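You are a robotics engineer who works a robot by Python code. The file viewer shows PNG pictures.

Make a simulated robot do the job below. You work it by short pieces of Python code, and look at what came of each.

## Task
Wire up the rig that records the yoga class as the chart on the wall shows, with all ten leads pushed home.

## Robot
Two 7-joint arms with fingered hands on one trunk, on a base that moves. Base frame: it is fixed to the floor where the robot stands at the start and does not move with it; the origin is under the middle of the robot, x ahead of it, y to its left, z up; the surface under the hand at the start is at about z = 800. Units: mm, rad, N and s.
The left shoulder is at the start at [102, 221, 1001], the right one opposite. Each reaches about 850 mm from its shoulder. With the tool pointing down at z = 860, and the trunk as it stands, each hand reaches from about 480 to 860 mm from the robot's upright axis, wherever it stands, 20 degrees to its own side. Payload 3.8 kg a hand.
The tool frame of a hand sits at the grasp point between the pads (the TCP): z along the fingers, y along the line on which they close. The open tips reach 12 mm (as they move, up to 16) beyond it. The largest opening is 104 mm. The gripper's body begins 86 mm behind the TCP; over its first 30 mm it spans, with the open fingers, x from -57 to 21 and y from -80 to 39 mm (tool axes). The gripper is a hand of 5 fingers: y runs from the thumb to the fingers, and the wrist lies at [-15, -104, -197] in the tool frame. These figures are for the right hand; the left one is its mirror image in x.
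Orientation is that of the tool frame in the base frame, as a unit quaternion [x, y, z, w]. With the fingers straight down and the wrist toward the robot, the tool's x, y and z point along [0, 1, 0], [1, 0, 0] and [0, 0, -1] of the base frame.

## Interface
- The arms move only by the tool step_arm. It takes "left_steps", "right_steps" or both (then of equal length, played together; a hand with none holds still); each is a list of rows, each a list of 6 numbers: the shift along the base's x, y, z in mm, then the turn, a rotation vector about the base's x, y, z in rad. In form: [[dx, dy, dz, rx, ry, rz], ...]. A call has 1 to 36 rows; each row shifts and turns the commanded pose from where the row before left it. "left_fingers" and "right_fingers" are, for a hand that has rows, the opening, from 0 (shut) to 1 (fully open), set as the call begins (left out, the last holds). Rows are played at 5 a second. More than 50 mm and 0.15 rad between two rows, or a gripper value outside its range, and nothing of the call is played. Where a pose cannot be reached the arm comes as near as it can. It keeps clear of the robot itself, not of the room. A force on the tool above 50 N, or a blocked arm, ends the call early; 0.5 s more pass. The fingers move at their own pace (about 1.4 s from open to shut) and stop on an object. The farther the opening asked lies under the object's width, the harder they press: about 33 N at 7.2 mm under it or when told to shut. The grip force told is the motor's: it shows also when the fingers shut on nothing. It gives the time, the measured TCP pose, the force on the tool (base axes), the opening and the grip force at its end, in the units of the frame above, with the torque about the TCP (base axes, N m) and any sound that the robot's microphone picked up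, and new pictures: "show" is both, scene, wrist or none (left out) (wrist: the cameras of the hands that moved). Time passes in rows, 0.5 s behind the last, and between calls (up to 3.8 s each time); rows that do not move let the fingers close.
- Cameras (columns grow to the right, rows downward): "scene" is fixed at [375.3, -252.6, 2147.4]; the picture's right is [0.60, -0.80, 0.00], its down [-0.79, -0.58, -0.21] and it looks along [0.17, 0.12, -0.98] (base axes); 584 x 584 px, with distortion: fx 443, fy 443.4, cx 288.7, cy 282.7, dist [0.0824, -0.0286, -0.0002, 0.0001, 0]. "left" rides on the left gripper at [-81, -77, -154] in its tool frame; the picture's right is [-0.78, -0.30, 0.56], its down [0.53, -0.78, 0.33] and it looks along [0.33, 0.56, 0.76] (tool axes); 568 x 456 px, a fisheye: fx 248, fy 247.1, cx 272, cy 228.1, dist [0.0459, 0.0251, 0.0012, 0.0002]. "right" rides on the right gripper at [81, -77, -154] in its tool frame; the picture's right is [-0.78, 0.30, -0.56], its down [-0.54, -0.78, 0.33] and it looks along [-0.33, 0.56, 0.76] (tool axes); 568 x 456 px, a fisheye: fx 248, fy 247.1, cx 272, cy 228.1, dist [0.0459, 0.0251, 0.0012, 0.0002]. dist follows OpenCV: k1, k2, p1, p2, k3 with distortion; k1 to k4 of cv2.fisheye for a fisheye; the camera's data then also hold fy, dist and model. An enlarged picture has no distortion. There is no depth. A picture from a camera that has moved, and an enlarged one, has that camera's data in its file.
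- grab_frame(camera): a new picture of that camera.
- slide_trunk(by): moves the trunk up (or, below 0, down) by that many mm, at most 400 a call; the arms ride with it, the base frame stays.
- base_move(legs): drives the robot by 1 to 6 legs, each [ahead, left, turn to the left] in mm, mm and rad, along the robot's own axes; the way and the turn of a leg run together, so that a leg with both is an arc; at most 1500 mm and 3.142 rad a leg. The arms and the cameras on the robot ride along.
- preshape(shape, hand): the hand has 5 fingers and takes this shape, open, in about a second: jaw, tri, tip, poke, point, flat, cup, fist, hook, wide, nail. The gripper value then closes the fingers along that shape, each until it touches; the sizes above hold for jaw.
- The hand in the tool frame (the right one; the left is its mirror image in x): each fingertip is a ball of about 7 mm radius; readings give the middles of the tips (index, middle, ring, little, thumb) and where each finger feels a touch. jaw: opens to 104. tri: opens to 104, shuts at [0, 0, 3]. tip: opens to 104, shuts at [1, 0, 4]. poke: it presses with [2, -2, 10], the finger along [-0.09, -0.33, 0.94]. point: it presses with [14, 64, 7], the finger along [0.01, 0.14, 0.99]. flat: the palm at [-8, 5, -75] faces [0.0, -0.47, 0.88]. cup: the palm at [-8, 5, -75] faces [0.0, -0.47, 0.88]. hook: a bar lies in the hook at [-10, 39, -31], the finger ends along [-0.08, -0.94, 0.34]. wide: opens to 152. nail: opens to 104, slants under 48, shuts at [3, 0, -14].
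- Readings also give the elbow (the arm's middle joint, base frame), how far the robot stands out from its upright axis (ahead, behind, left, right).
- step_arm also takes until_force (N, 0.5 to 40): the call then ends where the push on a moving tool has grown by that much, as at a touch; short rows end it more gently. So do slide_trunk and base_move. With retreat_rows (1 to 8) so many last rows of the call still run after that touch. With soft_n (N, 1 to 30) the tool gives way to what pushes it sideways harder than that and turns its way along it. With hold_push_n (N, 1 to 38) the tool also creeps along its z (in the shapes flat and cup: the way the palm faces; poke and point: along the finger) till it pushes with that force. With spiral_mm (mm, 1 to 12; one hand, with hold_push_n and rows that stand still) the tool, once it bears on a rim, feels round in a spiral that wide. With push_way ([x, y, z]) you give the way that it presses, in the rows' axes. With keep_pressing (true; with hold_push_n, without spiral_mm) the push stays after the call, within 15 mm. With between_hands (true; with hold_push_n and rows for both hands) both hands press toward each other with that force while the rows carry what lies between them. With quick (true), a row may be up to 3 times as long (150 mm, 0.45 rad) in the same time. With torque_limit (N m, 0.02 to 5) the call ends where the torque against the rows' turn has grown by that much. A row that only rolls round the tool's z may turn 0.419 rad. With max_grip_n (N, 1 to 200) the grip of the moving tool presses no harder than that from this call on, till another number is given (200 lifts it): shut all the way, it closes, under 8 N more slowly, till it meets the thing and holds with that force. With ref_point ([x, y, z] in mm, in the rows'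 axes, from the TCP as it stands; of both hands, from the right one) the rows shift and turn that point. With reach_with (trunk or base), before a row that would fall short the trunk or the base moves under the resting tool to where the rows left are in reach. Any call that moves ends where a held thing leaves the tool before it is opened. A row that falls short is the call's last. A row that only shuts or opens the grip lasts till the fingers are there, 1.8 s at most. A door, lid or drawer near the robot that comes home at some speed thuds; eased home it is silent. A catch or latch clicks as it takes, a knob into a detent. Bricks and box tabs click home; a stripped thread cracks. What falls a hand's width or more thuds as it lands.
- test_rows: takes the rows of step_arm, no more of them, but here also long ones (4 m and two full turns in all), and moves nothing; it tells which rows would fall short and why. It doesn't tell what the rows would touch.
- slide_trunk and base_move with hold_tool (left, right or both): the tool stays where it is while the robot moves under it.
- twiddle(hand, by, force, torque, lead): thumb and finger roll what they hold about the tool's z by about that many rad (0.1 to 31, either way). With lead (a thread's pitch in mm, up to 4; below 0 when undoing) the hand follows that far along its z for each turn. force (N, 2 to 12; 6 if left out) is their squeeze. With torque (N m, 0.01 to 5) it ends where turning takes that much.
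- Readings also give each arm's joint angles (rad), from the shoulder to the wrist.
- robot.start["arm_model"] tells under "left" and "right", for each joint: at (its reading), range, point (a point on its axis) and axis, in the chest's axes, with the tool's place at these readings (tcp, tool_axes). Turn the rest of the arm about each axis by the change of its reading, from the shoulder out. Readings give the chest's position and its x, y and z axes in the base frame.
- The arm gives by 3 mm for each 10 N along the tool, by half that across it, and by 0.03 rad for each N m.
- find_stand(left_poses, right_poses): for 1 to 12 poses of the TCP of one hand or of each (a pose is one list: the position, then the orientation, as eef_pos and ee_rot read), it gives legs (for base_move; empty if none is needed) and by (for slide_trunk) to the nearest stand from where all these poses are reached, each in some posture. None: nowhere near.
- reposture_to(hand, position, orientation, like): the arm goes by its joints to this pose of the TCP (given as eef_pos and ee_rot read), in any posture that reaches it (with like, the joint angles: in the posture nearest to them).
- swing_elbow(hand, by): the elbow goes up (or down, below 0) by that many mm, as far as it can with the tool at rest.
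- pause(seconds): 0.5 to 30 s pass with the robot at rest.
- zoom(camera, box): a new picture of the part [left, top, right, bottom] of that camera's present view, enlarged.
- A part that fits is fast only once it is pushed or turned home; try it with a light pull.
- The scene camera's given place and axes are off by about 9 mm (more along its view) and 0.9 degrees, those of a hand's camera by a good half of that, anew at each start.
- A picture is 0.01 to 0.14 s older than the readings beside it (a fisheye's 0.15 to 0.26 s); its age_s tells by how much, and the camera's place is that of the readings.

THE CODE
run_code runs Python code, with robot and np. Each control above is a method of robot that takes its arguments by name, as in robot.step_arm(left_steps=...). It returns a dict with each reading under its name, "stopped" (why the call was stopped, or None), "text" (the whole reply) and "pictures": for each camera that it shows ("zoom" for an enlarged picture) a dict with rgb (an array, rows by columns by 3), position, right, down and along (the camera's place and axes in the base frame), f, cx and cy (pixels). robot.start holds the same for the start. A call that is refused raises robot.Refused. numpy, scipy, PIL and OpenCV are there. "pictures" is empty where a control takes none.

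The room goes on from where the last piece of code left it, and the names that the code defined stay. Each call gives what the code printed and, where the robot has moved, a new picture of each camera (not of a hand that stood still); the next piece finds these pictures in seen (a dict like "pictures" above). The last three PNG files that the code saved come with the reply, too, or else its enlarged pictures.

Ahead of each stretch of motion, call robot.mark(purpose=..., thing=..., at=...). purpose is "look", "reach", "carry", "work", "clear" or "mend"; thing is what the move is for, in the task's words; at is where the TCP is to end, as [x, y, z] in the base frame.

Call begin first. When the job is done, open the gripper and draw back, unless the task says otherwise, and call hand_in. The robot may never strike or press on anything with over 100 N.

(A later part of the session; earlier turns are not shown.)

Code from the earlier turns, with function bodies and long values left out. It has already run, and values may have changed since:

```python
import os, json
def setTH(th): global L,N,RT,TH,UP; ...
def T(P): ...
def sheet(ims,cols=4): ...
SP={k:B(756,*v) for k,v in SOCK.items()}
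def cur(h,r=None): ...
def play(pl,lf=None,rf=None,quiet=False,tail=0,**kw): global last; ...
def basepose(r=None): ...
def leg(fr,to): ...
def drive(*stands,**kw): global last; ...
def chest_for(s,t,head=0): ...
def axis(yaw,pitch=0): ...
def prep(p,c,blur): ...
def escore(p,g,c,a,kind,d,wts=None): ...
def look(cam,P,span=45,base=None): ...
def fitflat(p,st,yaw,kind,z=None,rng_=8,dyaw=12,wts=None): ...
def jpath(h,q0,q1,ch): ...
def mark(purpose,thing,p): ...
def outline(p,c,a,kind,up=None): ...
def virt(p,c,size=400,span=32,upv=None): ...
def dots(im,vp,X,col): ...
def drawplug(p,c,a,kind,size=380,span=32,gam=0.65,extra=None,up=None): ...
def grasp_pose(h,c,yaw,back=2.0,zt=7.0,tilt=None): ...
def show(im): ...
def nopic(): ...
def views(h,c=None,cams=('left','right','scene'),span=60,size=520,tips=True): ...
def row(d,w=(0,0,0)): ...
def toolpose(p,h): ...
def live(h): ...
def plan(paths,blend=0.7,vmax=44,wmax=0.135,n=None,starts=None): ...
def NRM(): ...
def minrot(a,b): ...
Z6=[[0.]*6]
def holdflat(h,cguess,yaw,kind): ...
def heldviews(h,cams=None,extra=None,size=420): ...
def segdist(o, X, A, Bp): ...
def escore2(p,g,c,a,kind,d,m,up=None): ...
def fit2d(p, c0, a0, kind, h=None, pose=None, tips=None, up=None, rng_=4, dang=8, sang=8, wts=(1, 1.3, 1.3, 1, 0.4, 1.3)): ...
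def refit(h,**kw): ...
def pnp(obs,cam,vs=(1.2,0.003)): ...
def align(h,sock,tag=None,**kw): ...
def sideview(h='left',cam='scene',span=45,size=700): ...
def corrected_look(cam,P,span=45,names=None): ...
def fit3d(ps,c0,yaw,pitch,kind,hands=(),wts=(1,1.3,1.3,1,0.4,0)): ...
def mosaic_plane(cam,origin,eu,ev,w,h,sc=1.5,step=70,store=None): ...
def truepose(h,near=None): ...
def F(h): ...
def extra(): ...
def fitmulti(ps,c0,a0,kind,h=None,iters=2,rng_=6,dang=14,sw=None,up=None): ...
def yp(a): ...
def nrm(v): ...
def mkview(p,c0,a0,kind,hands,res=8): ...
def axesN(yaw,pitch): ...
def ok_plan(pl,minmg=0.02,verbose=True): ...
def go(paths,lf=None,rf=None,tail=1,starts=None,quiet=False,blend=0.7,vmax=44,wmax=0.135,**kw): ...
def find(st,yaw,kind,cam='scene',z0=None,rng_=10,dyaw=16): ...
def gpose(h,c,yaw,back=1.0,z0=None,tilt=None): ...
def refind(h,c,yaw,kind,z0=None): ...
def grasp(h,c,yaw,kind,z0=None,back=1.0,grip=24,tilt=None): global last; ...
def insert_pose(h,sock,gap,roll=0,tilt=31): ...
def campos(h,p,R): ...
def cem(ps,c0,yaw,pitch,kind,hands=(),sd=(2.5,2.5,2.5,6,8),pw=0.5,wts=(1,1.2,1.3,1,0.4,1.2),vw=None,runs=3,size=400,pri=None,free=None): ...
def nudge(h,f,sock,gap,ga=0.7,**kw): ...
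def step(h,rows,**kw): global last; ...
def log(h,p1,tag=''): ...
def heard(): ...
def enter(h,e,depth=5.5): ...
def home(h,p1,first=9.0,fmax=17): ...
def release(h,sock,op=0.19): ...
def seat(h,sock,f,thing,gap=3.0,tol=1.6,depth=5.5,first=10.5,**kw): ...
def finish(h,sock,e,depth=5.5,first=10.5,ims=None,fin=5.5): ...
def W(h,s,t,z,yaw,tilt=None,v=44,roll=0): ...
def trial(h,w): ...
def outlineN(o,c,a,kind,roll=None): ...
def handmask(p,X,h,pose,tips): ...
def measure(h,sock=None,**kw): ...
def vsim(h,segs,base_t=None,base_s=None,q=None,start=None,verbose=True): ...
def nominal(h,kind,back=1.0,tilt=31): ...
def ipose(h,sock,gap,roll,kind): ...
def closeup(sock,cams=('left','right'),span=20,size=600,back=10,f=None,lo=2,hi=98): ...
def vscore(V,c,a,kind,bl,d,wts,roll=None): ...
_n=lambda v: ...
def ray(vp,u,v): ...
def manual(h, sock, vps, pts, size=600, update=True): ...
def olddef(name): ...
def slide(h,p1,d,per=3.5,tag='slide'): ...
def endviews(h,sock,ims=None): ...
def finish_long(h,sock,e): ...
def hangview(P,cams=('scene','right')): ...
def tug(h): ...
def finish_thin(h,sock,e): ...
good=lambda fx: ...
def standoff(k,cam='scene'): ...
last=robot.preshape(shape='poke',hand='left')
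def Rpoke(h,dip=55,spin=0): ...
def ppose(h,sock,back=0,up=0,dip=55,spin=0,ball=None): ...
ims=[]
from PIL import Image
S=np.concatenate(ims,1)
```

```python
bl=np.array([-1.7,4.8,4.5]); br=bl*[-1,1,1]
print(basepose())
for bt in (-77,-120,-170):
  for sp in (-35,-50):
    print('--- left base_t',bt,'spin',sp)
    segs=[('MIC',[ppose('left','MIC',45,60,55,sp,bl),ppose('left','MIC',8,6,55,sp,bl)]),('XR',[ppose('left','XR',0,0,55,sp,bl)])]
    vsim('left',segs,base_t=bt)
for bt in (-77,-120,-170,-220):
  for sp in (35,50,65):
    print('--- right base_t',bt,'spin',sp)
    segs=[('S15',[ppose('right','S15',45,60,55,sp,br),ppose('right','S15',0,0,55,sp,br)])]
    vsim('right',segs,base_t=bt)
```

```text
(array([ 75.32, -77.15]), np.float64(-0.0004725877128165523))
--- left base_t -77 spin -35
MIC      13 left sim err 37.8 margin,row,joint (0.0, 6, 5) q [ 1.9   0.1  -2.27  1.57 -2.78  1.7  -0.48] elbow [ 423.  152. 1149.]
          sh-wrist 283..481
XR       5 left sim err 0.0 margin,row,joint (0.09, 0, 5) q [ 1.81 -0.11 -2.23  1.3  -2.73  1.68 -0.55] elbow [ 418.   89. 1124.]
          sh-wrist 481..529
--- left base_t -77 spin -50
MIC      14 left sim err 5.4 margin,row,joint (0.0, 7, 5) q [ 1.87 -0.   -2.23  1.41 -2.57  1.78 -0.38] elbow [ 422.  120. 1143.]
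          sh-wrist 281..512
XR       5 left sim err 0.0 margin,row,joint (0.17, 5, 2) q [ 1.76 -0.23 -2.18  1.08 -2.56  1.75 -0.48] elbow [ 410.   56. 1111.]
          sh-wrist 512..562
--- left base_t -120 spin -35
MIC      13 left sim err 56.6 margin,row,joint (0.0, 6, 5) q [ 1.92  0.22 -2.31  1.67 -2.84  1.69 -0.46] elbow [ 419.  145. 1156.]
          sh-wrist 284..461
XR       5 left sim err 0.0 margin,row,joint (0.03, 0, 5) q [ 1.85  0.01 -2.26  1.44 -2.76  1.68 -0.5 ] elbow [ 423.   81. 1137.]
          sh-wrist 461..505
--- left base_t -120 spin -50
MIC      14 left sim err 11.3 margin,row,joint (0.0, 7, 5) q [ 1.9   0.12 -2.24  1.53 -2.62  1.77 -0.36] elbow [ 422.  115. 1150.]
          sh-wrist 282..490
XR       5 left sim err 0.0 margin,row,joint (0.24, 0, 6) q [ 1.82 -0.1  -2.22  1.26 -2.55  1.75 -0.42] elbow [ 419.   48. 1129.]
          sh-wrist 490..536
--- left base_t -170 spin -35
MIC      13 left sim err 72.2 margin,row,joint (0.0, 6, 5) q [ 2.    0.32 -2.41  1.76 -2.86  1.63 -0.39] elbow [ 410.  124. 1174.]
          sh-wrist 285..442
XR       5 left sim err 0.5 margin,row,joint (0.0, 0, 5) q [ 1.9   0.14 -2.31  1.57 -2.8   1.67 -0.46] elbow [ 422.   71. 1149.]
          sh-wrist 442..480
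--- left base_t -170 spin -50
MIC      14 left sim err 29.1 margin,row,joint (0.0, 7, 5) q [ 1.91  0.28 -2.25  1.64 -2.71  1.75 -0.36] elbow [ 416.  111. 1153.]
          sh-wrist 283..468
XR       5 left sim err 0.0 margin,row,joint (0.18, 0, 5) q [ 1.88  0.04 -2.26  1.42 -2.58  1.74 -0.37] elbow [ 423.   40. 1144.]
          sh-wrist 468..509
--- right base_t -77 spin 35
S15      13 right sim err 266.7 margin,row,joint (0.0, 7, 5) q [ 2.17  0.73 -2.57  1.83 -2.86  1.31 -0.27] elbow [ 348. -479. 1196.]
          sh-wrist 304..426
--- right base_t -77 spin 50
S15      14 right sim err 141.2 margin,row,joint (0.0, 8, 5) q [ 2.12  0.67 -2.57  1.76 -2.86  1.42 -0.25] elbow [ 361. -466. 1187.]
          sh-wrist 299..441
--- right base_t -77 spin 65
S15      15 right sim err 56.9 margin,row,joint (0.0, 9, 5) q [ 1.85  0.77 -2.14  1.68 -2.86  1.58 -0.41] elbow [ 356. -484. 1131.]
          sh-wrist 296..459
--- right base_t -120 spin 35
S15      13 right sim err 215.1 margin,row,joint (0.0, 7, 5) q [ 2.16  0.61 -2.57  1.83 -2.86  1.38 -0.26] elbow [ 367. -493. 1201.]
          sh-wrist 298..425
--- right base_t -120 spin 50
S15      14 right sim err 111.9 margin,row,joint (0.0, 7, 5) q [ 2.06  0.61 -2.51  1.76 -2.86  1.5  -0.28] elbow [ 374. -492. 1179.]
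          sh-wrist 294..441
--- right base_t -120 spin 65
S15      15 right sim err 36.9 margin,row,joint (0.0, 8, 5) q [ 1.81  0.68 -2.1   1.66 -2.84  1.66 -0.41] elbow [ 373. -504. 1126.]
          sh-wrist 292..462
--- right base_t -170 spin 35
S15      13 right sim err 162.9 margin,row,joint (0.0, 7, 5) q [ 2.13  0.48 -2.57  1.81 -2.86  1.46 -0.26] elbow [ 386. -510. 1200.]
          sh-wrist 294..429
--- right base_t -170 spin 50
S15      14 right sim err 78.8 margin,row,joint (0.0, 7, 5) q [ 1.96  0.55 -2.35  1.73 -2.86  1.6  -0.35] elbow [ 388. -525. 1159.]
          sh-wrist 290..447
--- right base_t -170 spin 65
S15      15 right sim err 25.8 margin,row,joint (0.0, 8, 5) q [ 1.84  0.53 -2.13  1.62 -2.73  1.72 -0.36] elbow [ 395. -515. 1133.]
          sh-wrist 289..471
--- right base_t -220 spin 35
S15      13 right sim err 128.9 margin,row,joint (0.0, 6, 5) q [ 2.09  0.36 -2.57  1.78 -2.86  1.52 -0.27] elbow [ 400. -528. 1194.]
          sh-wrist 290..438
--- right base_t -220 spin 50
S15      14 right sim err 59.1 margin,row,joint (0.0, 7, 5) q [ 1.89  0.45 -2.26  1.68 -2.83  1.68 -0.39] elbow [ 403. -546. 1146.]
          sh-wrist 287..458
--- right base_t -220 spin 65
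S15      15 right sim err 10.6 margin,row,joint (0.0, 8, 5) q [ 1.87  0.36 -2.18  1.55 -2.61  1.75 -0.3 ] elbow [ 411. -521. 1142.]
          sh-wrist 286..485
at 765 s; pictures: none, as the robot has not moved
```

```python
tipsL=np.array(last['left_fingertips'])
for bt in (-77,-170):
  for dip,sp in ((55,-65),(55,-80),(48,-65),(48,-80),(48,-95)):
    p,R=ppose('left','MIC',0,0,dip,sp,bl)
    print('--- left base_t',bt,'dip',dip,'spin',sp,'tips',[T(p+R@x).round() .tolist() for x in tipsL],'cam',T(p+R@np.array([-81,-77,-154])).round(),'wrist',T(p+R@np.array([15,-104,-197])).round())
    segs=[('MIC',[ppose('left','MIC',45,60,dip,sp,bl),ppose('left','MIC',8,6,dip,sp,bl)]),('XR',[ppose('left','XR',0,0,dip,sp,bl)])]
    vsim('left',segs,base_t=bt)
for bt in (-77,-170):
  for dip,sp in ((55,80),(55,95),(48,80),(48,95)):
    p,R=ppose('right','S15',0,0,dip,sp,br)
    print('--- right base_t',bt,'dip',dip,'spin',sp,'tips',[T(p+R@(x*[-1,1,1])).round() .tolist() for x in tipsL],'cam',T(p+R@np.array([81,-77,-154])).round(),'wrist',T(p+R@np.array([-15,-104,-197])).round())
    segs=[('S15',[ppose('right','S15',45,60,dip,sp,br),ppose('right','S15',0,0,dip,sp,br)])]
    vsim('right',segs,base_t=bt)
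```

```text
rgin,row,joint (0.04, 11, 6) q [ 1.85 -0.1  -2.19  1.21 -2.36  1.82 -0.3 ] elbow [ 418.   91. 1136.]
          sh-wrist 281..545
XR       5 left sim err 0.0 margin,row,joint (0.04, 5, 2) q [ 1.69 -0.36 -2.13  0.78 -2.44  1.79 -0.45] elbow [ 394.   19. 1093.]
          sh-wrist 545..596
--- left base_t -77 dip 55 spin -80 tips [[735.0, -26.0, 912.0], [694.0, -47.0, 936.0], [680.0, -48.0, 927.0], [665.0, -49.0, 923.0], [715.0, -45.0, 943.0]] cam [ 694. -167. 1040.] wrist [ 595. -186.  999.]
MIC      16 left sim err 0.0 margin,row,joint (0.05, 12, 6) q [ 1.81 -0.2  -2.14  0.96 -2.2   1.85 -0.25] elbow [ 412.   64. 1126.]
          sh-wrist 281..577
XR       5 left sim err 111.2 margin,row,joint (0.0, 3, 2) q [ 1.58 -0.4  -1.97  0.4  -2.48  1.82 -0.47] elbow [ 383.    6. 1070.]
          sh-wrist 577..620
--- left base_t -77 dip 48 spin -65 tips [[735.0, -26.0, 912.0], [687.0, -41.0, 928.0], [675.0, -38.0, 917.0], [661.0, -35.0, 911.0], [707.0, -45.0, 937.0]] cam [ 651. -172. 1009.] wrist [ 557. -164.  955.]
MIC      15 left sim err 1.5 margin,row,joint (0.0, 7, 5) q [ 1.82 -0.12 -2.22  1.2  -2.42  1.85 -0.19] elbow [ 418.   86. 1128.]
          sh-wrist 277..545
XR       5 left sim err 0.0 margin,row,joint (0.03, 5, 2) q [ 1.65 -0.37 -2.16  0.77 -2.51  1.81 -0.35] elbow [ 391.   16. 1083.]
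          sh-wrist 545..597
--- left base_t -77 dip 48 spin -80 tips [[735.0, -26.0, 912.0], [691.0, -47.0, 931.0], [679.0, -48.0, 920.0], [664.0, -49.0, 914.0], [711.0, -45.0, 941.0]] cam [ 679. -167. 1034.] wrist [ 586. -186.  981.]
MIC      16 left sim err 0.0 margin,row,joint (0.02, 12, 6) q [ 1.79 -0.2  -2.17  0.99 -2.25  1.87 -0.12] elbow [ 412.   64. 1121.]
          sh-wrist 277..574
XR       5 left sim err 116.8 margin,row,joint (0.0, 3, 2) q [ 1.54 -0.4  -1.99  0.38 -2.55  1.8  -0.36] elbow [ 381.    6. 1059.]
          sh-wrist 574..620
--- left base_t -77 dip 48 spin -95 tips [[735.0, -26.0, 912.0], [696.0, -51.0, 935.0], [684.0, -57.0, 925.0], [670.0, -61.0, 919.0], [715.0, -44.0, 944.0]] cam [ 705. -152. 1058.] wrist [ 618. -197. 1010.]
MIC      17 left sim err 0.0 margin,row,joint (0.05, 14, 6) q [ 1.75 -0.28 -2.1   0.74 -2.13  1.87 -0.09] elbow [ 404.   40. 1111.]
          sh-wrist 278..600
XR       5 left sim err 258.0 margin,row,joint (0.0, 3, 2) q [ 1.55 -0.4  -2.01  0.1  -2.36  1.79 -0.32] elbow [ 381.    6. 1061.]
          sh-wrist 600..622
--- left base_t -170 dip 55 spin -65 tips [[735.0, -26.0, 912.0], [690.0, -41.0, 933.0], [676.0, -38.0, 924.0], [662.0, -35.0, 920.0], [711.0, -45.0, 940.0]] cam [ 663. -172. 1019.] wrist [ 563. -164.  977.]
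MIC      15 left sim err 0.0 margin,row,joint (0.01, 8, 5) q [ 1.9   0.18 -2.2   1.48 -2.47  1.8  -0.26] elbow [ 421.   82. 1152.]
          sh-wrist 282..498
XR       5 left sim err 0.0 margin,row,joint (0.21, 0, 6) q [ 1.85 -0.06 -2.21  1.23 -2.38  1.79 -0.29] elbow [ 421.   12. 1136.]
          sh-wrist 498..541
--- left base_t -170 dip 55 spin -80 tips [[735.0, -26.0, 912.0], [694.0, -47.0, 936.0], [680.0, -48.0, 927.0], [665.0, -49.0, 923.0], [715.0, -45.0, 943.0]] cam [ 694. -167. 1040.] wrist [ 595. -186.  999.]
MIC      16 left sim err 0.0 margin,row,joint (0.03, 12, 6) q [ 1.91  0.09 -2.18  1.3  -2.22  1.82 -0.16] elbow [ 422.   54. 1154.]
          sh-wrist 283..529
XR       5 left sim err 0.0 margin,row,joint (0.18, 5, 6) q [ 1.8  -0.14 -2.14  0.99 -2.22  1.83 -0.25] elbow [ 416.  -14. 1125.]
          sh-wrist 529..574
--- left base_t -170 dip 48 spin -65 tips [[735.0, -26.0, 912.0], [687.0, -41.0, 928.0], [675.0, -38.0, 917.0], [661.0, -35.0, 911.0], [707.0, -45.0, 937.0]] cam [ 651. -172. 1009.] wrist [ 557. -164.  955.]
MIC      15 left sim err 21.2 margin,row,joint (0.0, 7, 5) q [ 1.89  0.15 -2.27  1.48 -2.5   1.83 -0.12] elbow [ 422.   73. 1149.]
          sh-wrist 278..499
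XR       5 left sim err 0.0 margin,row,joint (0.18, 4, 6) q [ 1.82 -0.08 -2.25  1.22 -2.44  1.82 -0.17] elbow [ 420.    6. 1128.]
          sh-wrist 499..542
--- left base_t -170 dip 48 spin -80 tips [[735.0, -26.0, 912.0], [691.0, -47.0, 931.0], [679.0, -48.0, 920.0], [664.0, -49.0, 914.0], [711.0, -45.0, 941.0]] cam [ 679. -167. 1034.] wrist [ 586. -186.  981.]
MIC      16 left sim err 0.3 margin,row,joint (0.0, 12, 6) q [ 1.89  0.08 -2.21  1.33 -2.28  1.84 -0.03] elbow [ 423.   53. 1149.]
          sh-wrist 278..525
XR       5 left sim err 0.0 margin,row,joint (0.16, 5, 6) q [ 1.79 -0.15 -2.17  1.02 -2.27  1.84 -0.12] elbow [ 416.  -15. 1120.]
          sh-wrist 525..570
--- left base_t -170 dip 48 spin -95 tips [[735.0, -26.0, 912.0], [696.0, -51.0, 935.0], [684.0, -57.0, 925.0], [670.0, -61.0, 919.0], [715.0, -44.0, 944.0]] cam [ 705. -152. 1058.] wrist [ 618. -197. 1010.]
MIC      17 left sim err 0.0 margin,row,joint (0.03, 12, 6) q [ 1.88  0.03 -2.16  1.16 -2.09  1.84  0.03] elbow [ 422.   37. 1148.]
          sh-wrist 279..552
XR       5 left sim err 0.0 margin,row,joint (0.15, 5, 6) q [ 1.75 -0.22 -2.1   0.78 -2.15  1.85 -0.09] elbow [ 410.  -37. 1111.]
          sh-wrist 552..596
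--- right base_t -77 dip 55 spin 80 tips [[736.0, -419.0, 912.0], [695.0, -399.0, 936.0], [681.0, -397.0, 927.0], [667.0, -397.0, 923.0], [716.0, -400.0, 943.0]] cam [ 695. -278. 1040.] wrist [ 596. -260.  999.]
S15      16 right sim err 2.6 margin,row,joint (0.0, 11, 5) q [ 1.74  0.71 -1.93  1.55 -2.72  1.7  -0.4 ] elbow [ 368. -468. 1112.]
          sh-wrist 295..484
--- right base_t -77 dip 55 spin 95 tips [[736.0, -419.0, 912.0], [700.0, -394.0, 940.0], [687.0, -388.0, 931.0], [673.0, -384.0, 927.0], [720.0, -401.0, 946.0]] cam [ 723. -293. 1060.] wrist [ 631. -249. 1024.]
S15      17 right sim err 0.0 margin,row,joint (0.09, 13, 6) q [ 1.81  0.6  -1.98  1.39 -2.43  1.74 -0.27] elbow [ 386. -440. 1130.]
          sh-wrist 295..514
--- right base_t -77 dip 48 spin 80 tips [[736.0, -419.0, 912.0], [692.0, -399.0, 931.0], [680.0, -397.0, 920.0], [666.0, -397.0, 914.0], [713.0, -400.0, 941.0]] cam [ 679. -279. 1034.] wrist [ 586. -260.  981.]
S15      16 right sim err 30.1 margin,row,joint (0.0, 9, 5) q [ 1.76  0.71 -2.02  1.58 -2.77  1.7  -0.24] elbow [ 369. -466. 1115.]
          sh-wrist 291..480
--- right base_t -77 dip 48 spin 95 tips [[736.0, -419.0, 912.0], [697.0, -394.0, 935.0], [685.0, -388.0, 925.0], [671.0, -384.0, 919.0], [716.0, -401.0, 944.0]] cam [ 705. -294. 1058.] wrist [ 618. -249. 1010.]
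S15      17 right sim err 0.0 margin,row,joint (0.07, 11, 5) q [ 1.78  0.63 -1.96  1.45 -2.53  1.74 -0.15] elbow [ 382. -447. 1121.]
          sh-wrist 291..504
--- right base_t -170 dip 55 spin 80 tips [[736.0, -419.0, 912.0], [695.0, -399.0, 936.0], [681.0, -397.0, 927.0], [667.0, -397.0, 923.0], [716.0, -400.0, 943.0]] cam [ 695. -278. 1040.] wrist [ 596. -260.  999.]
S15      16 right sim err 0.0 margin,row,joint (0.05, 12, 6) q [ 1.85  0.42 -2.1   1.47 -2.48  1.77 -0.25] elbow [ 406. -488. 1140.]
          sh-wrist 288..500
--- right base_t -170 dip 55 spin 95 tips [[736.0, -419.0, 912.0], [700.0, -394.0, 940.0], [687.0, -388.0, 931.0], [673.0, -384.0, 927.0], [720.0, -401.0, 946.0]] cam [ 723. -293. 1060.] wrist [ 631. -249. 1024.]
S15      17 right sim err 0.0 margin,row,joint (0.03, 13, 6) q [ 1.88  0.33 -2.11  1.29 -2.21  1.77 -0.15] elbow [ 414. -460. 1149.]
          sh-wrist 289..531
--- right base_t -170 dip 48 spin 80 tips [[736.0, -419.0, 912.0], [692.0, -399.0, 931.0], [680.0, -397.0, 920.0], [666.0, -397.0, 914.0], [713.0, -400.0, 941.0]] cam [ 679. -279. 1034.] wrist [ 586. -260.  981.]
S15      16 right sim err 10.3 margin,row,joint (0.0, 9, 5) q [ 1.85  0.42 -2.14  1.49 -2.54  1.78 -0.11] elbow [ 407. -486. 1136.]
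          sh-wrist 284..496
--- right base_t -170 dip 48 spin 95 tips [[736.0, -419.0, 912.0], [697.0, -394.0, 935.0], [685.0, -388.0, 925.0], [671.0, -384.0, 919.0], [716.0, -401.0, 944.0]] cam [ 705. -294. 1058.] wrist [ 618. -249. 1010.]
S15      17 right sim err 0.0 margin,row,joint (0.02, 13, 6) q [ 1.87  0.35 -2.12  1.35 -2.29  1.78 -0.02] elbow [ 413. -466. 1144.]
          sh-wrist 285..522
at 765 s; pictures: none, as the robot has not moved
```

```python
bt=-160
for nm,mid in (('none',[]),('a',[W('left',640,10,1000,-25,35)]),('b',[W('left',640,10,1000,-10,40)]),('c',[W('left',650,0,1000,-30,30)]),('d',[W('left',650,0,1000,0,35)])):
    print(nm)
    segs=[('MIC',mid+[ppose('left','MIC',35,40,55,-65,bl),ppose('left','MIC',10,7,55,-65,bl)]),('XR',[ppose('left','XR',0,0,55,-65,bl)])]
    vsim('left',segs,base_t=bt)
for nm,mid in (('none',[]),('a',[W('right',640,-400,1000,25,35)]),('d',[W('right',650,-410,1000,0,35)])):
    print(nm)
    segs=[('S15',mid+[ppose('right','S15',35,40,55,80,br),ppose('right','S15',0,0,55,80,br)])]
    vsim('right',segs,base_t=bt)
```

```text
none
MIC      14 left sim err 2.0 margin,row,joint (0.0, 8, 5) q [ 1.89  0.17 -2.18  1.47 -2.47  1.82 -0.27] elbow [ 422.   87. 1149.]
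          sh-wrist 284..500
XR       5 left sim err 0.0 margin,row,joint (0.2, 0, 6) q [ 1.83 -0.08 -2.2   1.19 -2.38  1.8  -0.3 ] elbow [ 420.   13. 1133.]
          sh-wrist 500..547
a
MIC      16 left sim err 0.0 margin,row,joint (0.12, 13, 6) q [ 1.92  0.14 -2.23  1.47 -2.42  1.8  -0.24] elbow [ 421.   80. 1158.]
          sh-wrist 296..500
XR       5 left sim err 0.0 margin,row,joint (0.21, 3, 6) q [ 1.84 -0.09 -2.2   1.19 -2.37  1.79 -0.3 ] elbow [ 419.   13. 1133.]
          sh-wrist 500..547
b
MIC      17 left sim err 0.0 margin,row,joint (0.13, 5, 4) q [ 1.94  0.13 -2.25  1.47 -2.39  1.79 -0.22] elbow [ 421.   76. 1162.]
          sh-wrist 285..500
XR       5 left sim err 0.0 margin,row,joint (0.21, 5, 6) q [ 1.84 -0.09 -2.2   1.19 -2.37  1.79 -0.3 ] elbow [ 419.   13. 1133.]
          sh-wrist 500..547
c
MIC      16 left sim err 0.0 margin,row,joint (0.13, 13, 6) q [ 1.93  0.14 -2.24  1.47 -2.41  1.79 -0.23] elbow [ 421.   79. 1159.]
          sh-wrist 302..500
XR       5 left sim err 0.0 margin,row,joint (0.21, 4, 6) q [ 1.84 -0.09 -2.2   1.19 -2.37  1.79 -0.3 ] elbow [ 419.   13. 1133.]
          sh-wrist 500..547
d
MIC      19 left sim err 0.0 margin,row,joint (0.12, 12, 6) q [ 1.96  0.11 -2.28  1.47 -2.36  1.77 -0.2 ] elbow [ 420.   72. 1168.]
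          sh-wrist 288..500
XR       5 left sim err 0.0 margin,row,joint (0.21, 5, 6) q [ 1.84 -0.09 -2.2   1.19 -2.37  1.79 -0.3 ] elbow [ 419.   13. 1134.]
          sh-wrist 500..547
none
S15      16 right sim err 0.0 margin,row,joint (0.02, 10, 5) q [ 1.83  0.46 -2.07  1.48 -2.52  1.77 -0.27] elbow [ 402. -488. 1134.]
          sh-wrist 292..497
a
S15      16 right sim err 0.0 margin,row,joint (0.11, 13, 6) q [ 1.85  0.45 -2.1   1.48 -2.49  1.76 -0.25] elbow [ 403. -485. 1139.]
          sh-wrist 304..497
d
S15      18 right sim err 0.0 margin,row,joint (0.11, 13, 6) q [ 1.9   0.43 -2.16  1.48 -2.44  1.74 -0.22] elbow [ 405. -480. 1149.]
          sh-wrist 295..497
at 765 s; pictures: none, as the robot has not moved
```

```python
pre=ppose('left','MIC',12,9,55,-65,bl)
mark('reach','yellow lead plug in MIXER MIC, to press it fully home',pre[0])
drive((75,-160))
go({'left':[W('left',640,10,1000,-25,35),ppose('left','MIC',35,40,55,-65,bl),(pre[0],pre[1],20)]},tail=2)
print(T(cur('left')[0]-pre[0]),last['left_fingertips'],F('left'))
```

```text
base [  71.7 -159.1] -0.08
left T [ 544.1   45.2 1010. ] yaw -80.4 pitch 11.0 F [-0.9 -0.6 -0.9] gap 0.0 grip 0.1 q [ 2.12  1.62 -1.88  2.31 -1.7   0.71 -1.96]
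right T [ 545.3 -384.5 1008.6] yaw 80.0 pitch 10.9 F [ 0.1  0.5 -0.7] gap 97.3 grip 0.1 q [ 2.    1.66 -1.77  2.28 -1.64  0.7  -2.04]
  t 766.7 stopped: None | 
left sim err 0.0 margin,row,joint (0.12, 13, 6) q [ 1.94  0.14 -2.25  1.49 -2.39  1.79 -0.22] elbow [ 420.   78. 1163.]
left T [718.1 -29.  923.6] yaw -14.9 pitch 9.7 F [ 0.8  0.4 -1.9] gap 0.0 grip 0.1 q [ 1.91  0.17 -2.19  1.49 -2.45  1.82 -0.26]
  t 770.9 stopped: None | left_mean force: [0.23, -0.38, -0.16] | right_mean force: [0.01, -0.04, 0.45] | left joints allow a turn about the tool's z of: [1.047, -4.189]
[0.29 1.35 3.53] [[-2.1, 0.1, 3.3], [8.6, -3.5, -46.9], [25.6, -6.8, -55.8], [36.5, -9.4, -60.8], [-5.5, -3.1, -41.0]] [ 0.32 -0.31 -0.16]
at 771 s; pictures: scene, right, left
```

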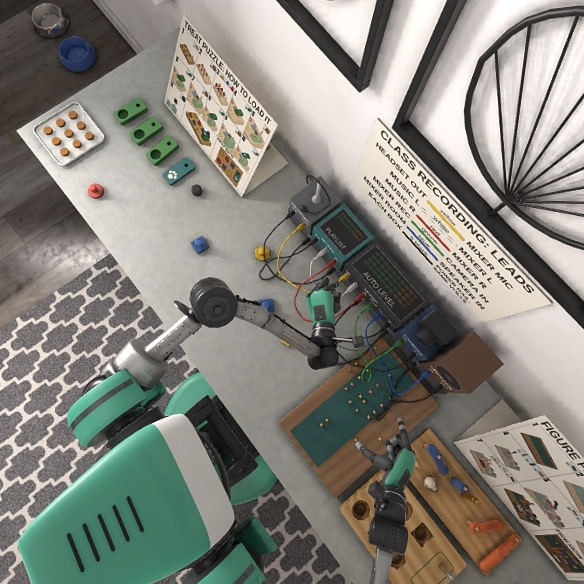

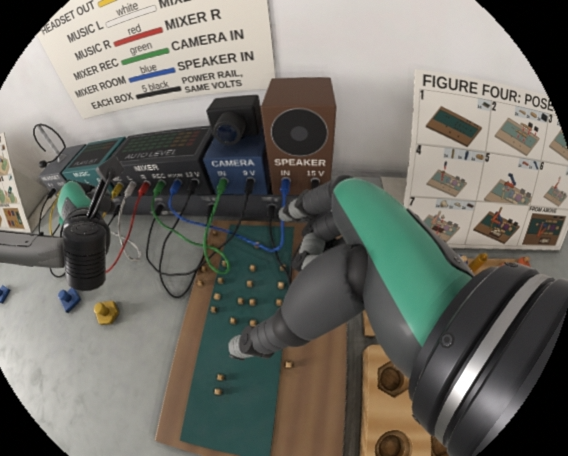

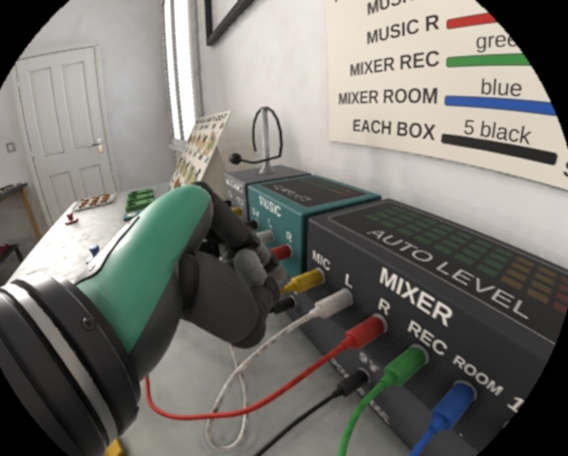

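```python
bl=np.array(last['left_fingertips'][0]); p,R=cur('left'); print('ball rel',T(p+R@bl-SP['MIC']))
pp,RR=live('left'); print('live',T(pp+RR@bl-SP['MIC']))
try:
    tp=truepose('left',SP['MIC']); print('true',T(tp[0]+tp[1]@bl-SP['MIC']),tp[2])
except Exception as e: print(e)
ims2=[]
for cam in ('scene','left','right'):
    P=SP['MIC']-NRM()*32+UP*6
    q=look(cam,P,45) if cam=='scene' else corrected_look(cam,P,45)
    if q is None: continue
    im,vp=virt(q,P,600,35,upv=N if cam=='scene' else UP); im=im.copy()
    dots(im,vp,[SP['MIC']-NRM()*k for k in np.arange(0,31,3)],(0,255,0))
    dots(im,vp,[p+R@bl],(255,0,0)); dots(im,vp,[pp+RR@bl],(0,0,255))
    ims2.append(im)
show(sheet(ims2,2))
```

```text
ball rel [-45.54  -3.36  22.37]
live [-46.51  -4.63  22.21]
true [-46.51  -4.63  22.21] 0
at 776 s; pictures: v_372.png
```

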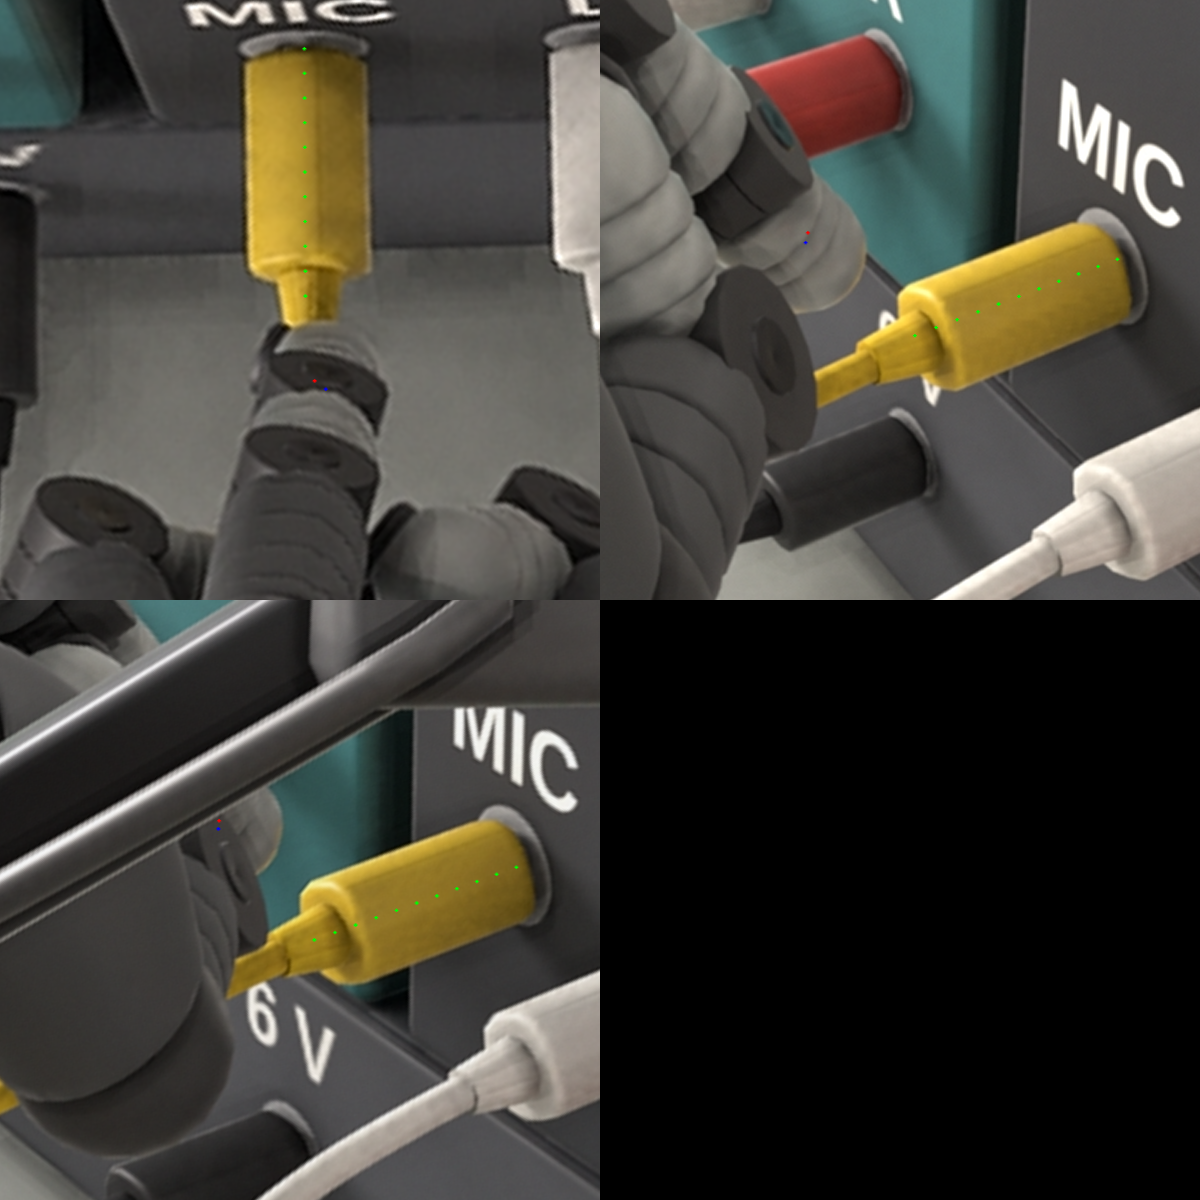

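```python
def ballrel(h,k):
    b=np.array(last[h+'_fingertips'][0]); p,R=cur(h); pp,RR=live(h); d=(p+R@b+pp+RR@b)/2-SP[k]; n=NRM(); l=np.cross(UP,n)
    return np.array([d@n,d@l,d@UP])
def nv(a): n=NRM(); return n*a[0]+np.cross(UP,n)*a[1]+UP*a[2]
print(T(NRM()), ballrel('left','MIC'))
mark('work','yellow lead plug in MIXER MIC: press it fully home',ppose('left','MIC',0,0,55,-65,bl)[0])
d=np.array([-35.5,0,11.8])-ballrel('left','MIC')
step('left',[row(nv(d*[0.3,0.6,0.45])),row(nv(d*[0.4,0.4,0.4])),row(nv(d*[0.3,0,0.15])),Z6,Z6,Z6] if isinstance(Z6,list) else None)
print(ballrel('left','MIC'),F('left'),extra())
```

```text
[1. 0. 0.] [-46.04  -3.82  22.29]
Traceback (most recent call last):
  File "code209", line 8, in <module>
    step('left',[row(nv(d*[0.3,0.6,0.45])),row(nv(d*[0.4,0.4,0.4])),row(nv(d*[0.3,0,0.15])),Z6,Z6,Z6] if isinstance(Z6,list) else None)
    ~~~~^^^^^^^^^^^^^^^^^^^^^^^^^^^^^^^^^^^^^^^^^^^^^^^^^^^^^^^^^^^^^^^^^^^^^^^^^^^^^^^^^^^^^^^^^^^^^^^^^^^^^^^^^^^^^^^^^^^^^^^^^^^^^^^
  File "code71", line 4, in step
    last=robot.step_arm(**{h+'_steps':rows},**kw); return last
Refused: a row must be a list of 6 entries
at 778 s; pictures: none, as the robot has not moved
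```

```python
print(Z6)
ZR=[0.0]*6
d=np.array([-35.5,0,11.8])-ballrel('left','MIC')
step('left',[row(nv(d*[0.3,0.6,0.45])),row(nv(d*[0.4,0.4,0.4])),row(nv(d*[0.3,0,0.15])),ZR,ZR,ZR])
print(ballrel('left','MIC'),F('left'),extra())
def tipview(h,k,cams=None):
    ims2=[]; b=np.array(last[h+'_fingertips'][0]); p,R=cur(h)
    for cam in cams or ('scene',h):
        P=SP[k]-NRM()*20+UP*4
        q=look(cam,P,45) if cam=='scene' else corrected_look(cam,P,45)
        if q is None: continue
        im,vp=virt(q,P,600,28,upv=N if cam=='scene' else UP); im=im.copy()
        dots(im,vp,[SP[k]-NRM()*x for x in np.arange(0,31,3)],(0,255,0)); dots(im,vp,[p+R@b],(255,0,0)); ims2.append(im)
    show(sheet(ims2,2))
tipview('left','MIC')
```

```text
[[0.0, 0.0, 0.0, 0.0, 0.0, 0.0]]
[-35.85   0.49  13.38] [ 0.08  0.12 -0.07] []
at 783 s; pictures: scene, left, v_374.png
```

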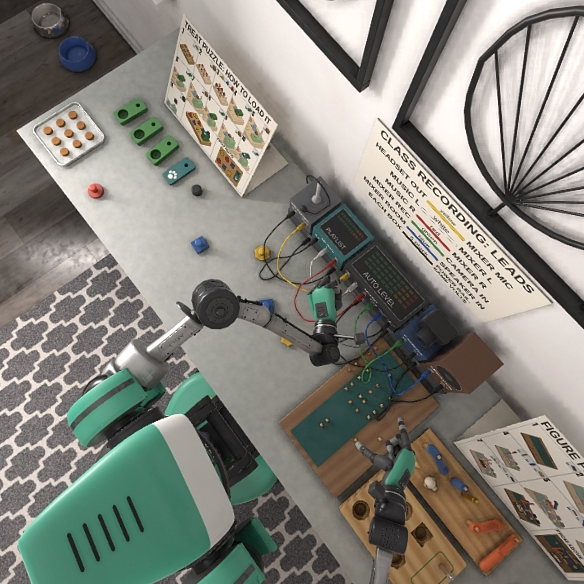

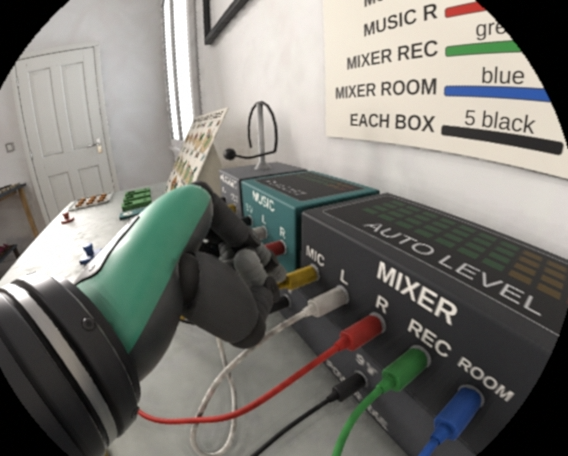

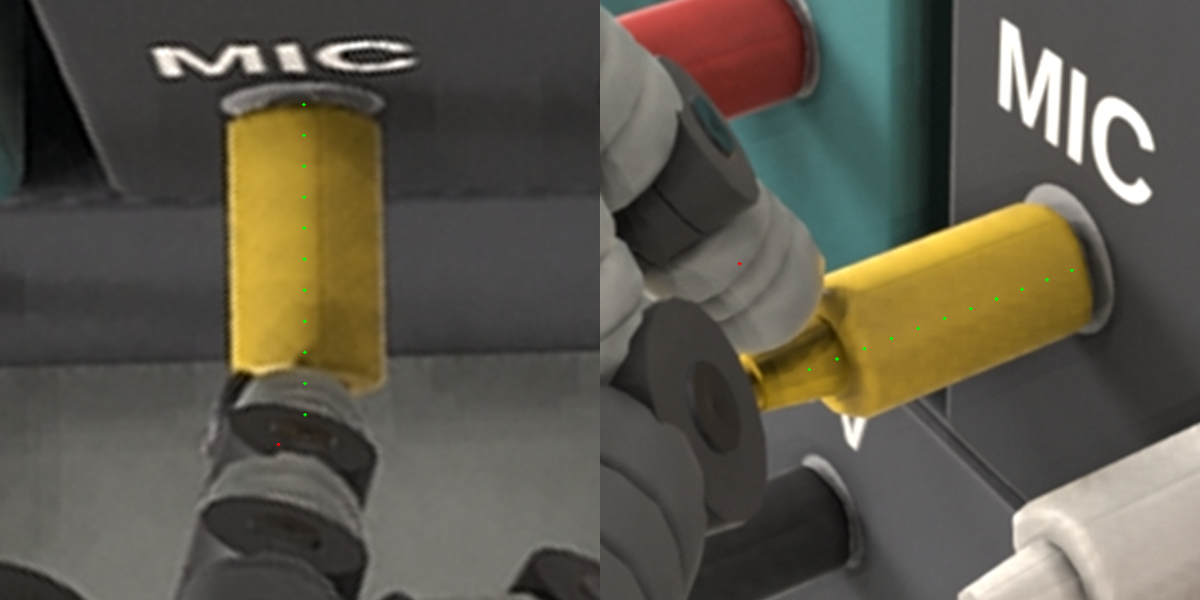

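```python
def nudge(h,k,d,n=1):
    step(h,[row(nv(np.array(d,float)/n))]*n+[ZR]*2)
    print(k,ballrel(h,k).round(1),'F',F(h).round(1),last[h+'_fingertips'][0],extra())
nudge('left','MIC',[2.5,0,-2.5])
if -F('left')[0]<6: nudge('left','MIC',[3,0,-1.3])
tipview('left','MIC')
```

```text
MIC [-32.3   0.4  11.5] F [-0.3  0.2  0.8] [-2.6, 1.0, 3.3] []
MIC [-31.    1.    9.6] F [-3.9  0.8  2. ] [-2.6, 1.0, 3.3] []
at 788 s; pictures: scene, left, v_376.png
```

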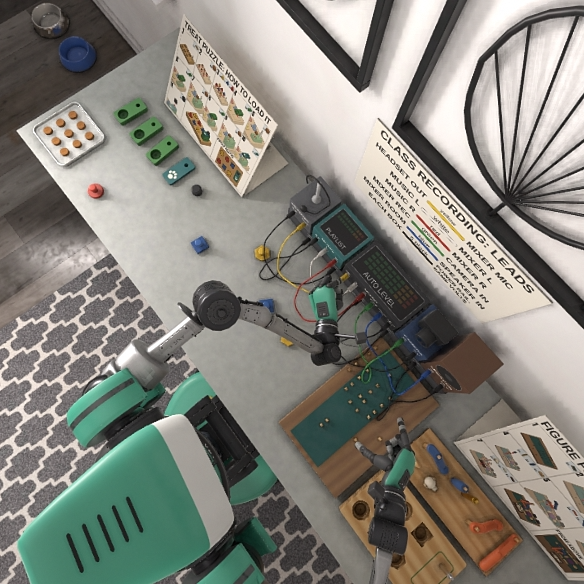

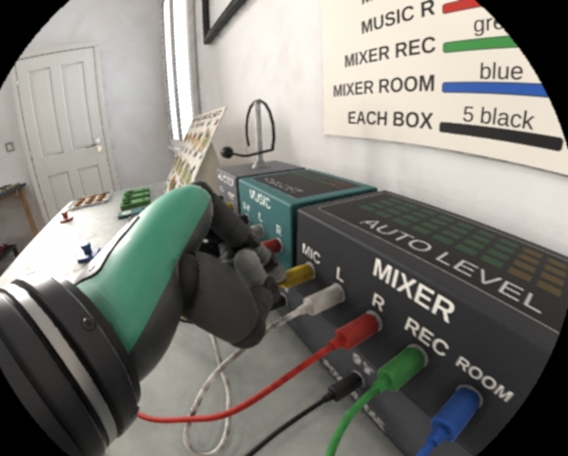

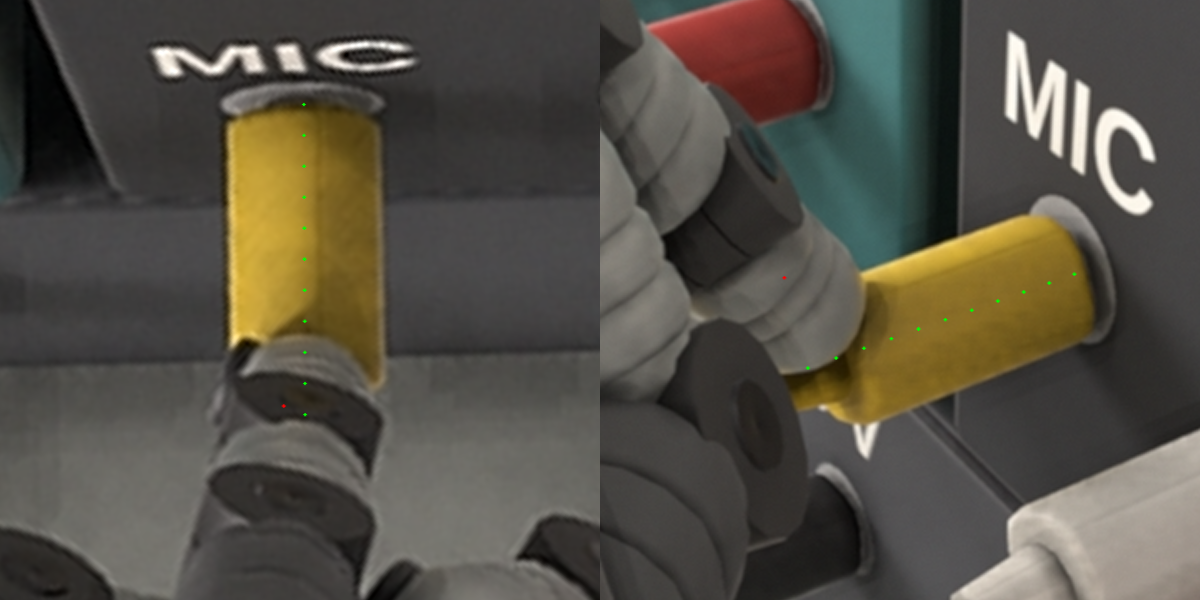

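```python
for i in range(3):
    nudge('left','MIC',[3,0,-0.5])
    f=F('left')
    if -f[0]>11.5 or abs(f[2])>9 or abs(f[1])>5 or ballrel('left','MIC')[0]>-26: break
tipview('left','MIC')
```

```text
MIC [-31.7  -0.4   9.5] F [-8.6  0.7  2.9] [-1.7, -0.3, 3.2] []
MIC [-29.4  -1.    9. ] F [-12.3   2.1   4.1] [-2.1, -1.2, 3.0] []
at 793 s; pictures: scene, v_378.png
```

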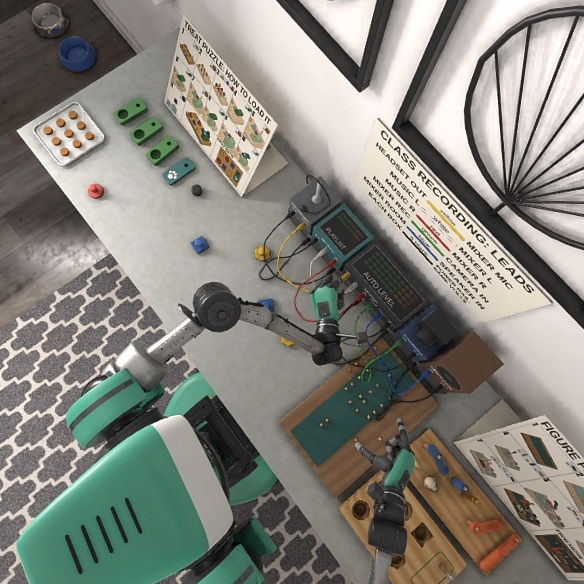

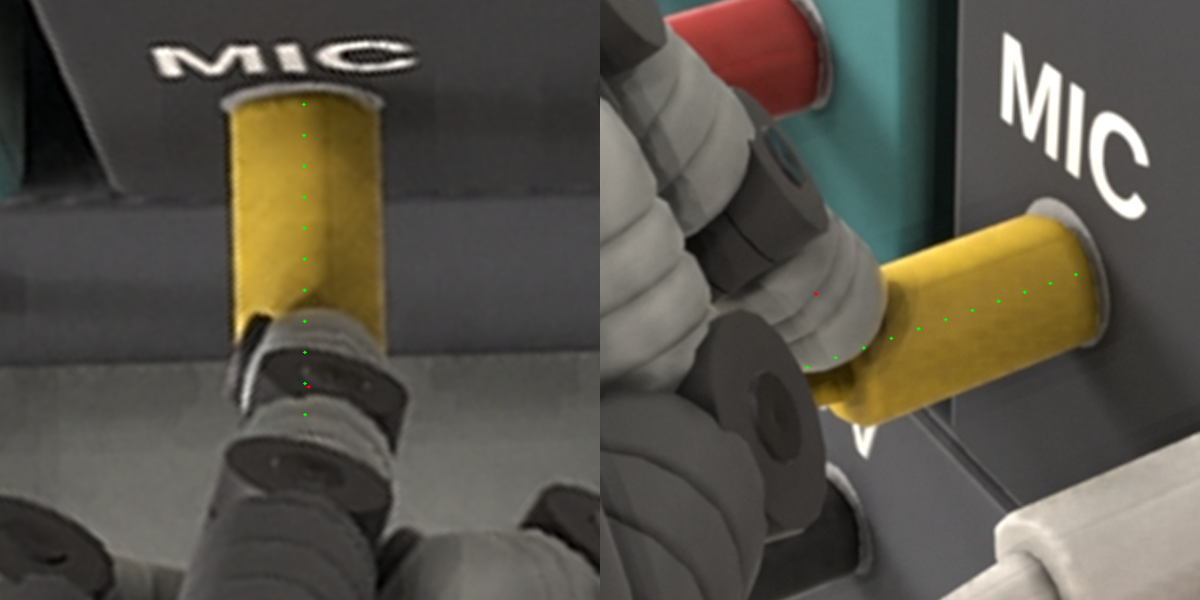

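```python
def hop(h,k0,k1):
    dt=(SP[k1]-SP[k0])@np.cross(UP,NRM())
    mark('work',{'XL':'white lead plug in MIXER L','XR':'red lead plug in MIXER R'}[k1]+': press it fully home',ppose(h,k1,0,0,55,-65,bl)[0])
    step(h,[row(nv([-7,0,1])),row(nv([-7,0.05*dt,5])),row(nv([-2,0.3*dt,5])),row(nv([0,0.4*dt,0])),row(nv([1.5,0.2*dt,-3])),row(nv([2,0.05*dt,-3])),ZR,ZR])
    print(k1,ballrel(h,k1).round(1),F(h).round(1),extra())
hop('left','MIC','XL')
tipview('left','XL')
```

```text
XL [-36.    1.3  12.5] [ 0.2 -0.1 -0.2] []
at 796 s; pictures: scene, left, v_380.png
```

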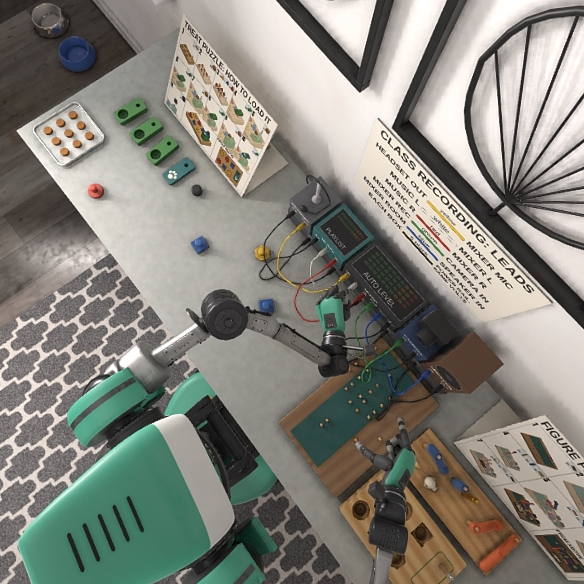

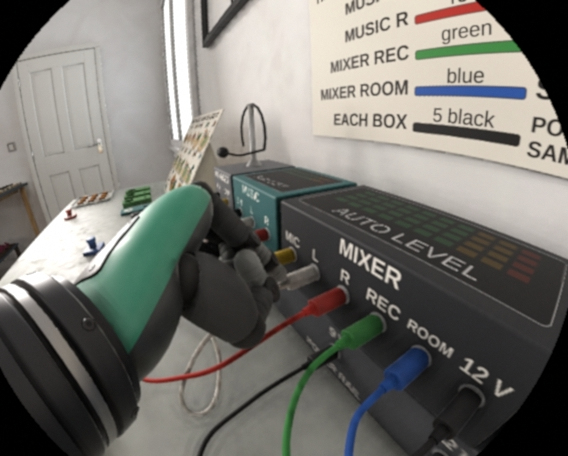

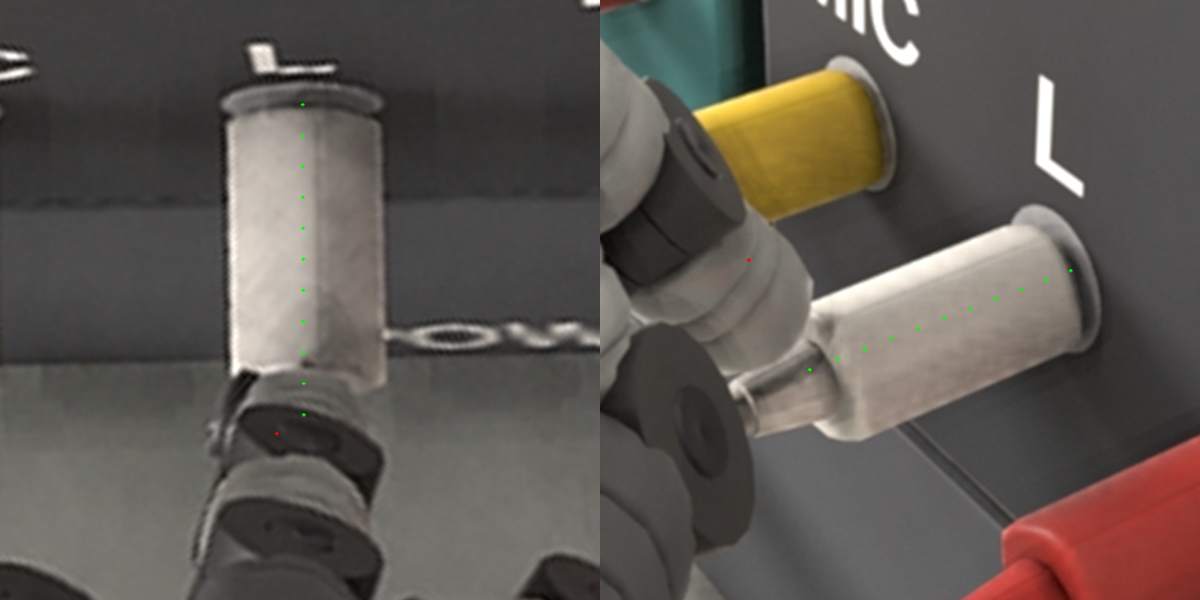

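```python
def press(h,k,first=([2.5,0,-2.2],[3,0,-1.3],[3,0,-0.5])):
    step(h,[row(nv(d)) for d in first]+[ZR]*2); print(k,ballrel(h,k).round(1),'F',F(h).round(1),extra())
    for i in range(3):
        f=F(h)
        if -f[0]>11.5 or abs(f[2])>9 or abs(f[1])>5 or ballrel(h,k)[0]>-26: break
        nudge(h,k,[float(np.clip((12.8+f[0])/1.3,1.5,3.5)),0,-0.5])
press('left','XL')
tipview('left','XL')
```

```text
XL [-31.4  -1.4   9.2] F [-6.5  0.6  1.7] []
XL [-26.2  -0.7  11.3] F [-3.9 -0.4  4.6] [-2.4, 0.9, 2.1] []
XL [-18.6   4.7  11.4] F [-0.9  0.9  3.1] [-2.5, 4.6, 4.3] []
at 802 s; pictures: scene, left, v_382.png
```

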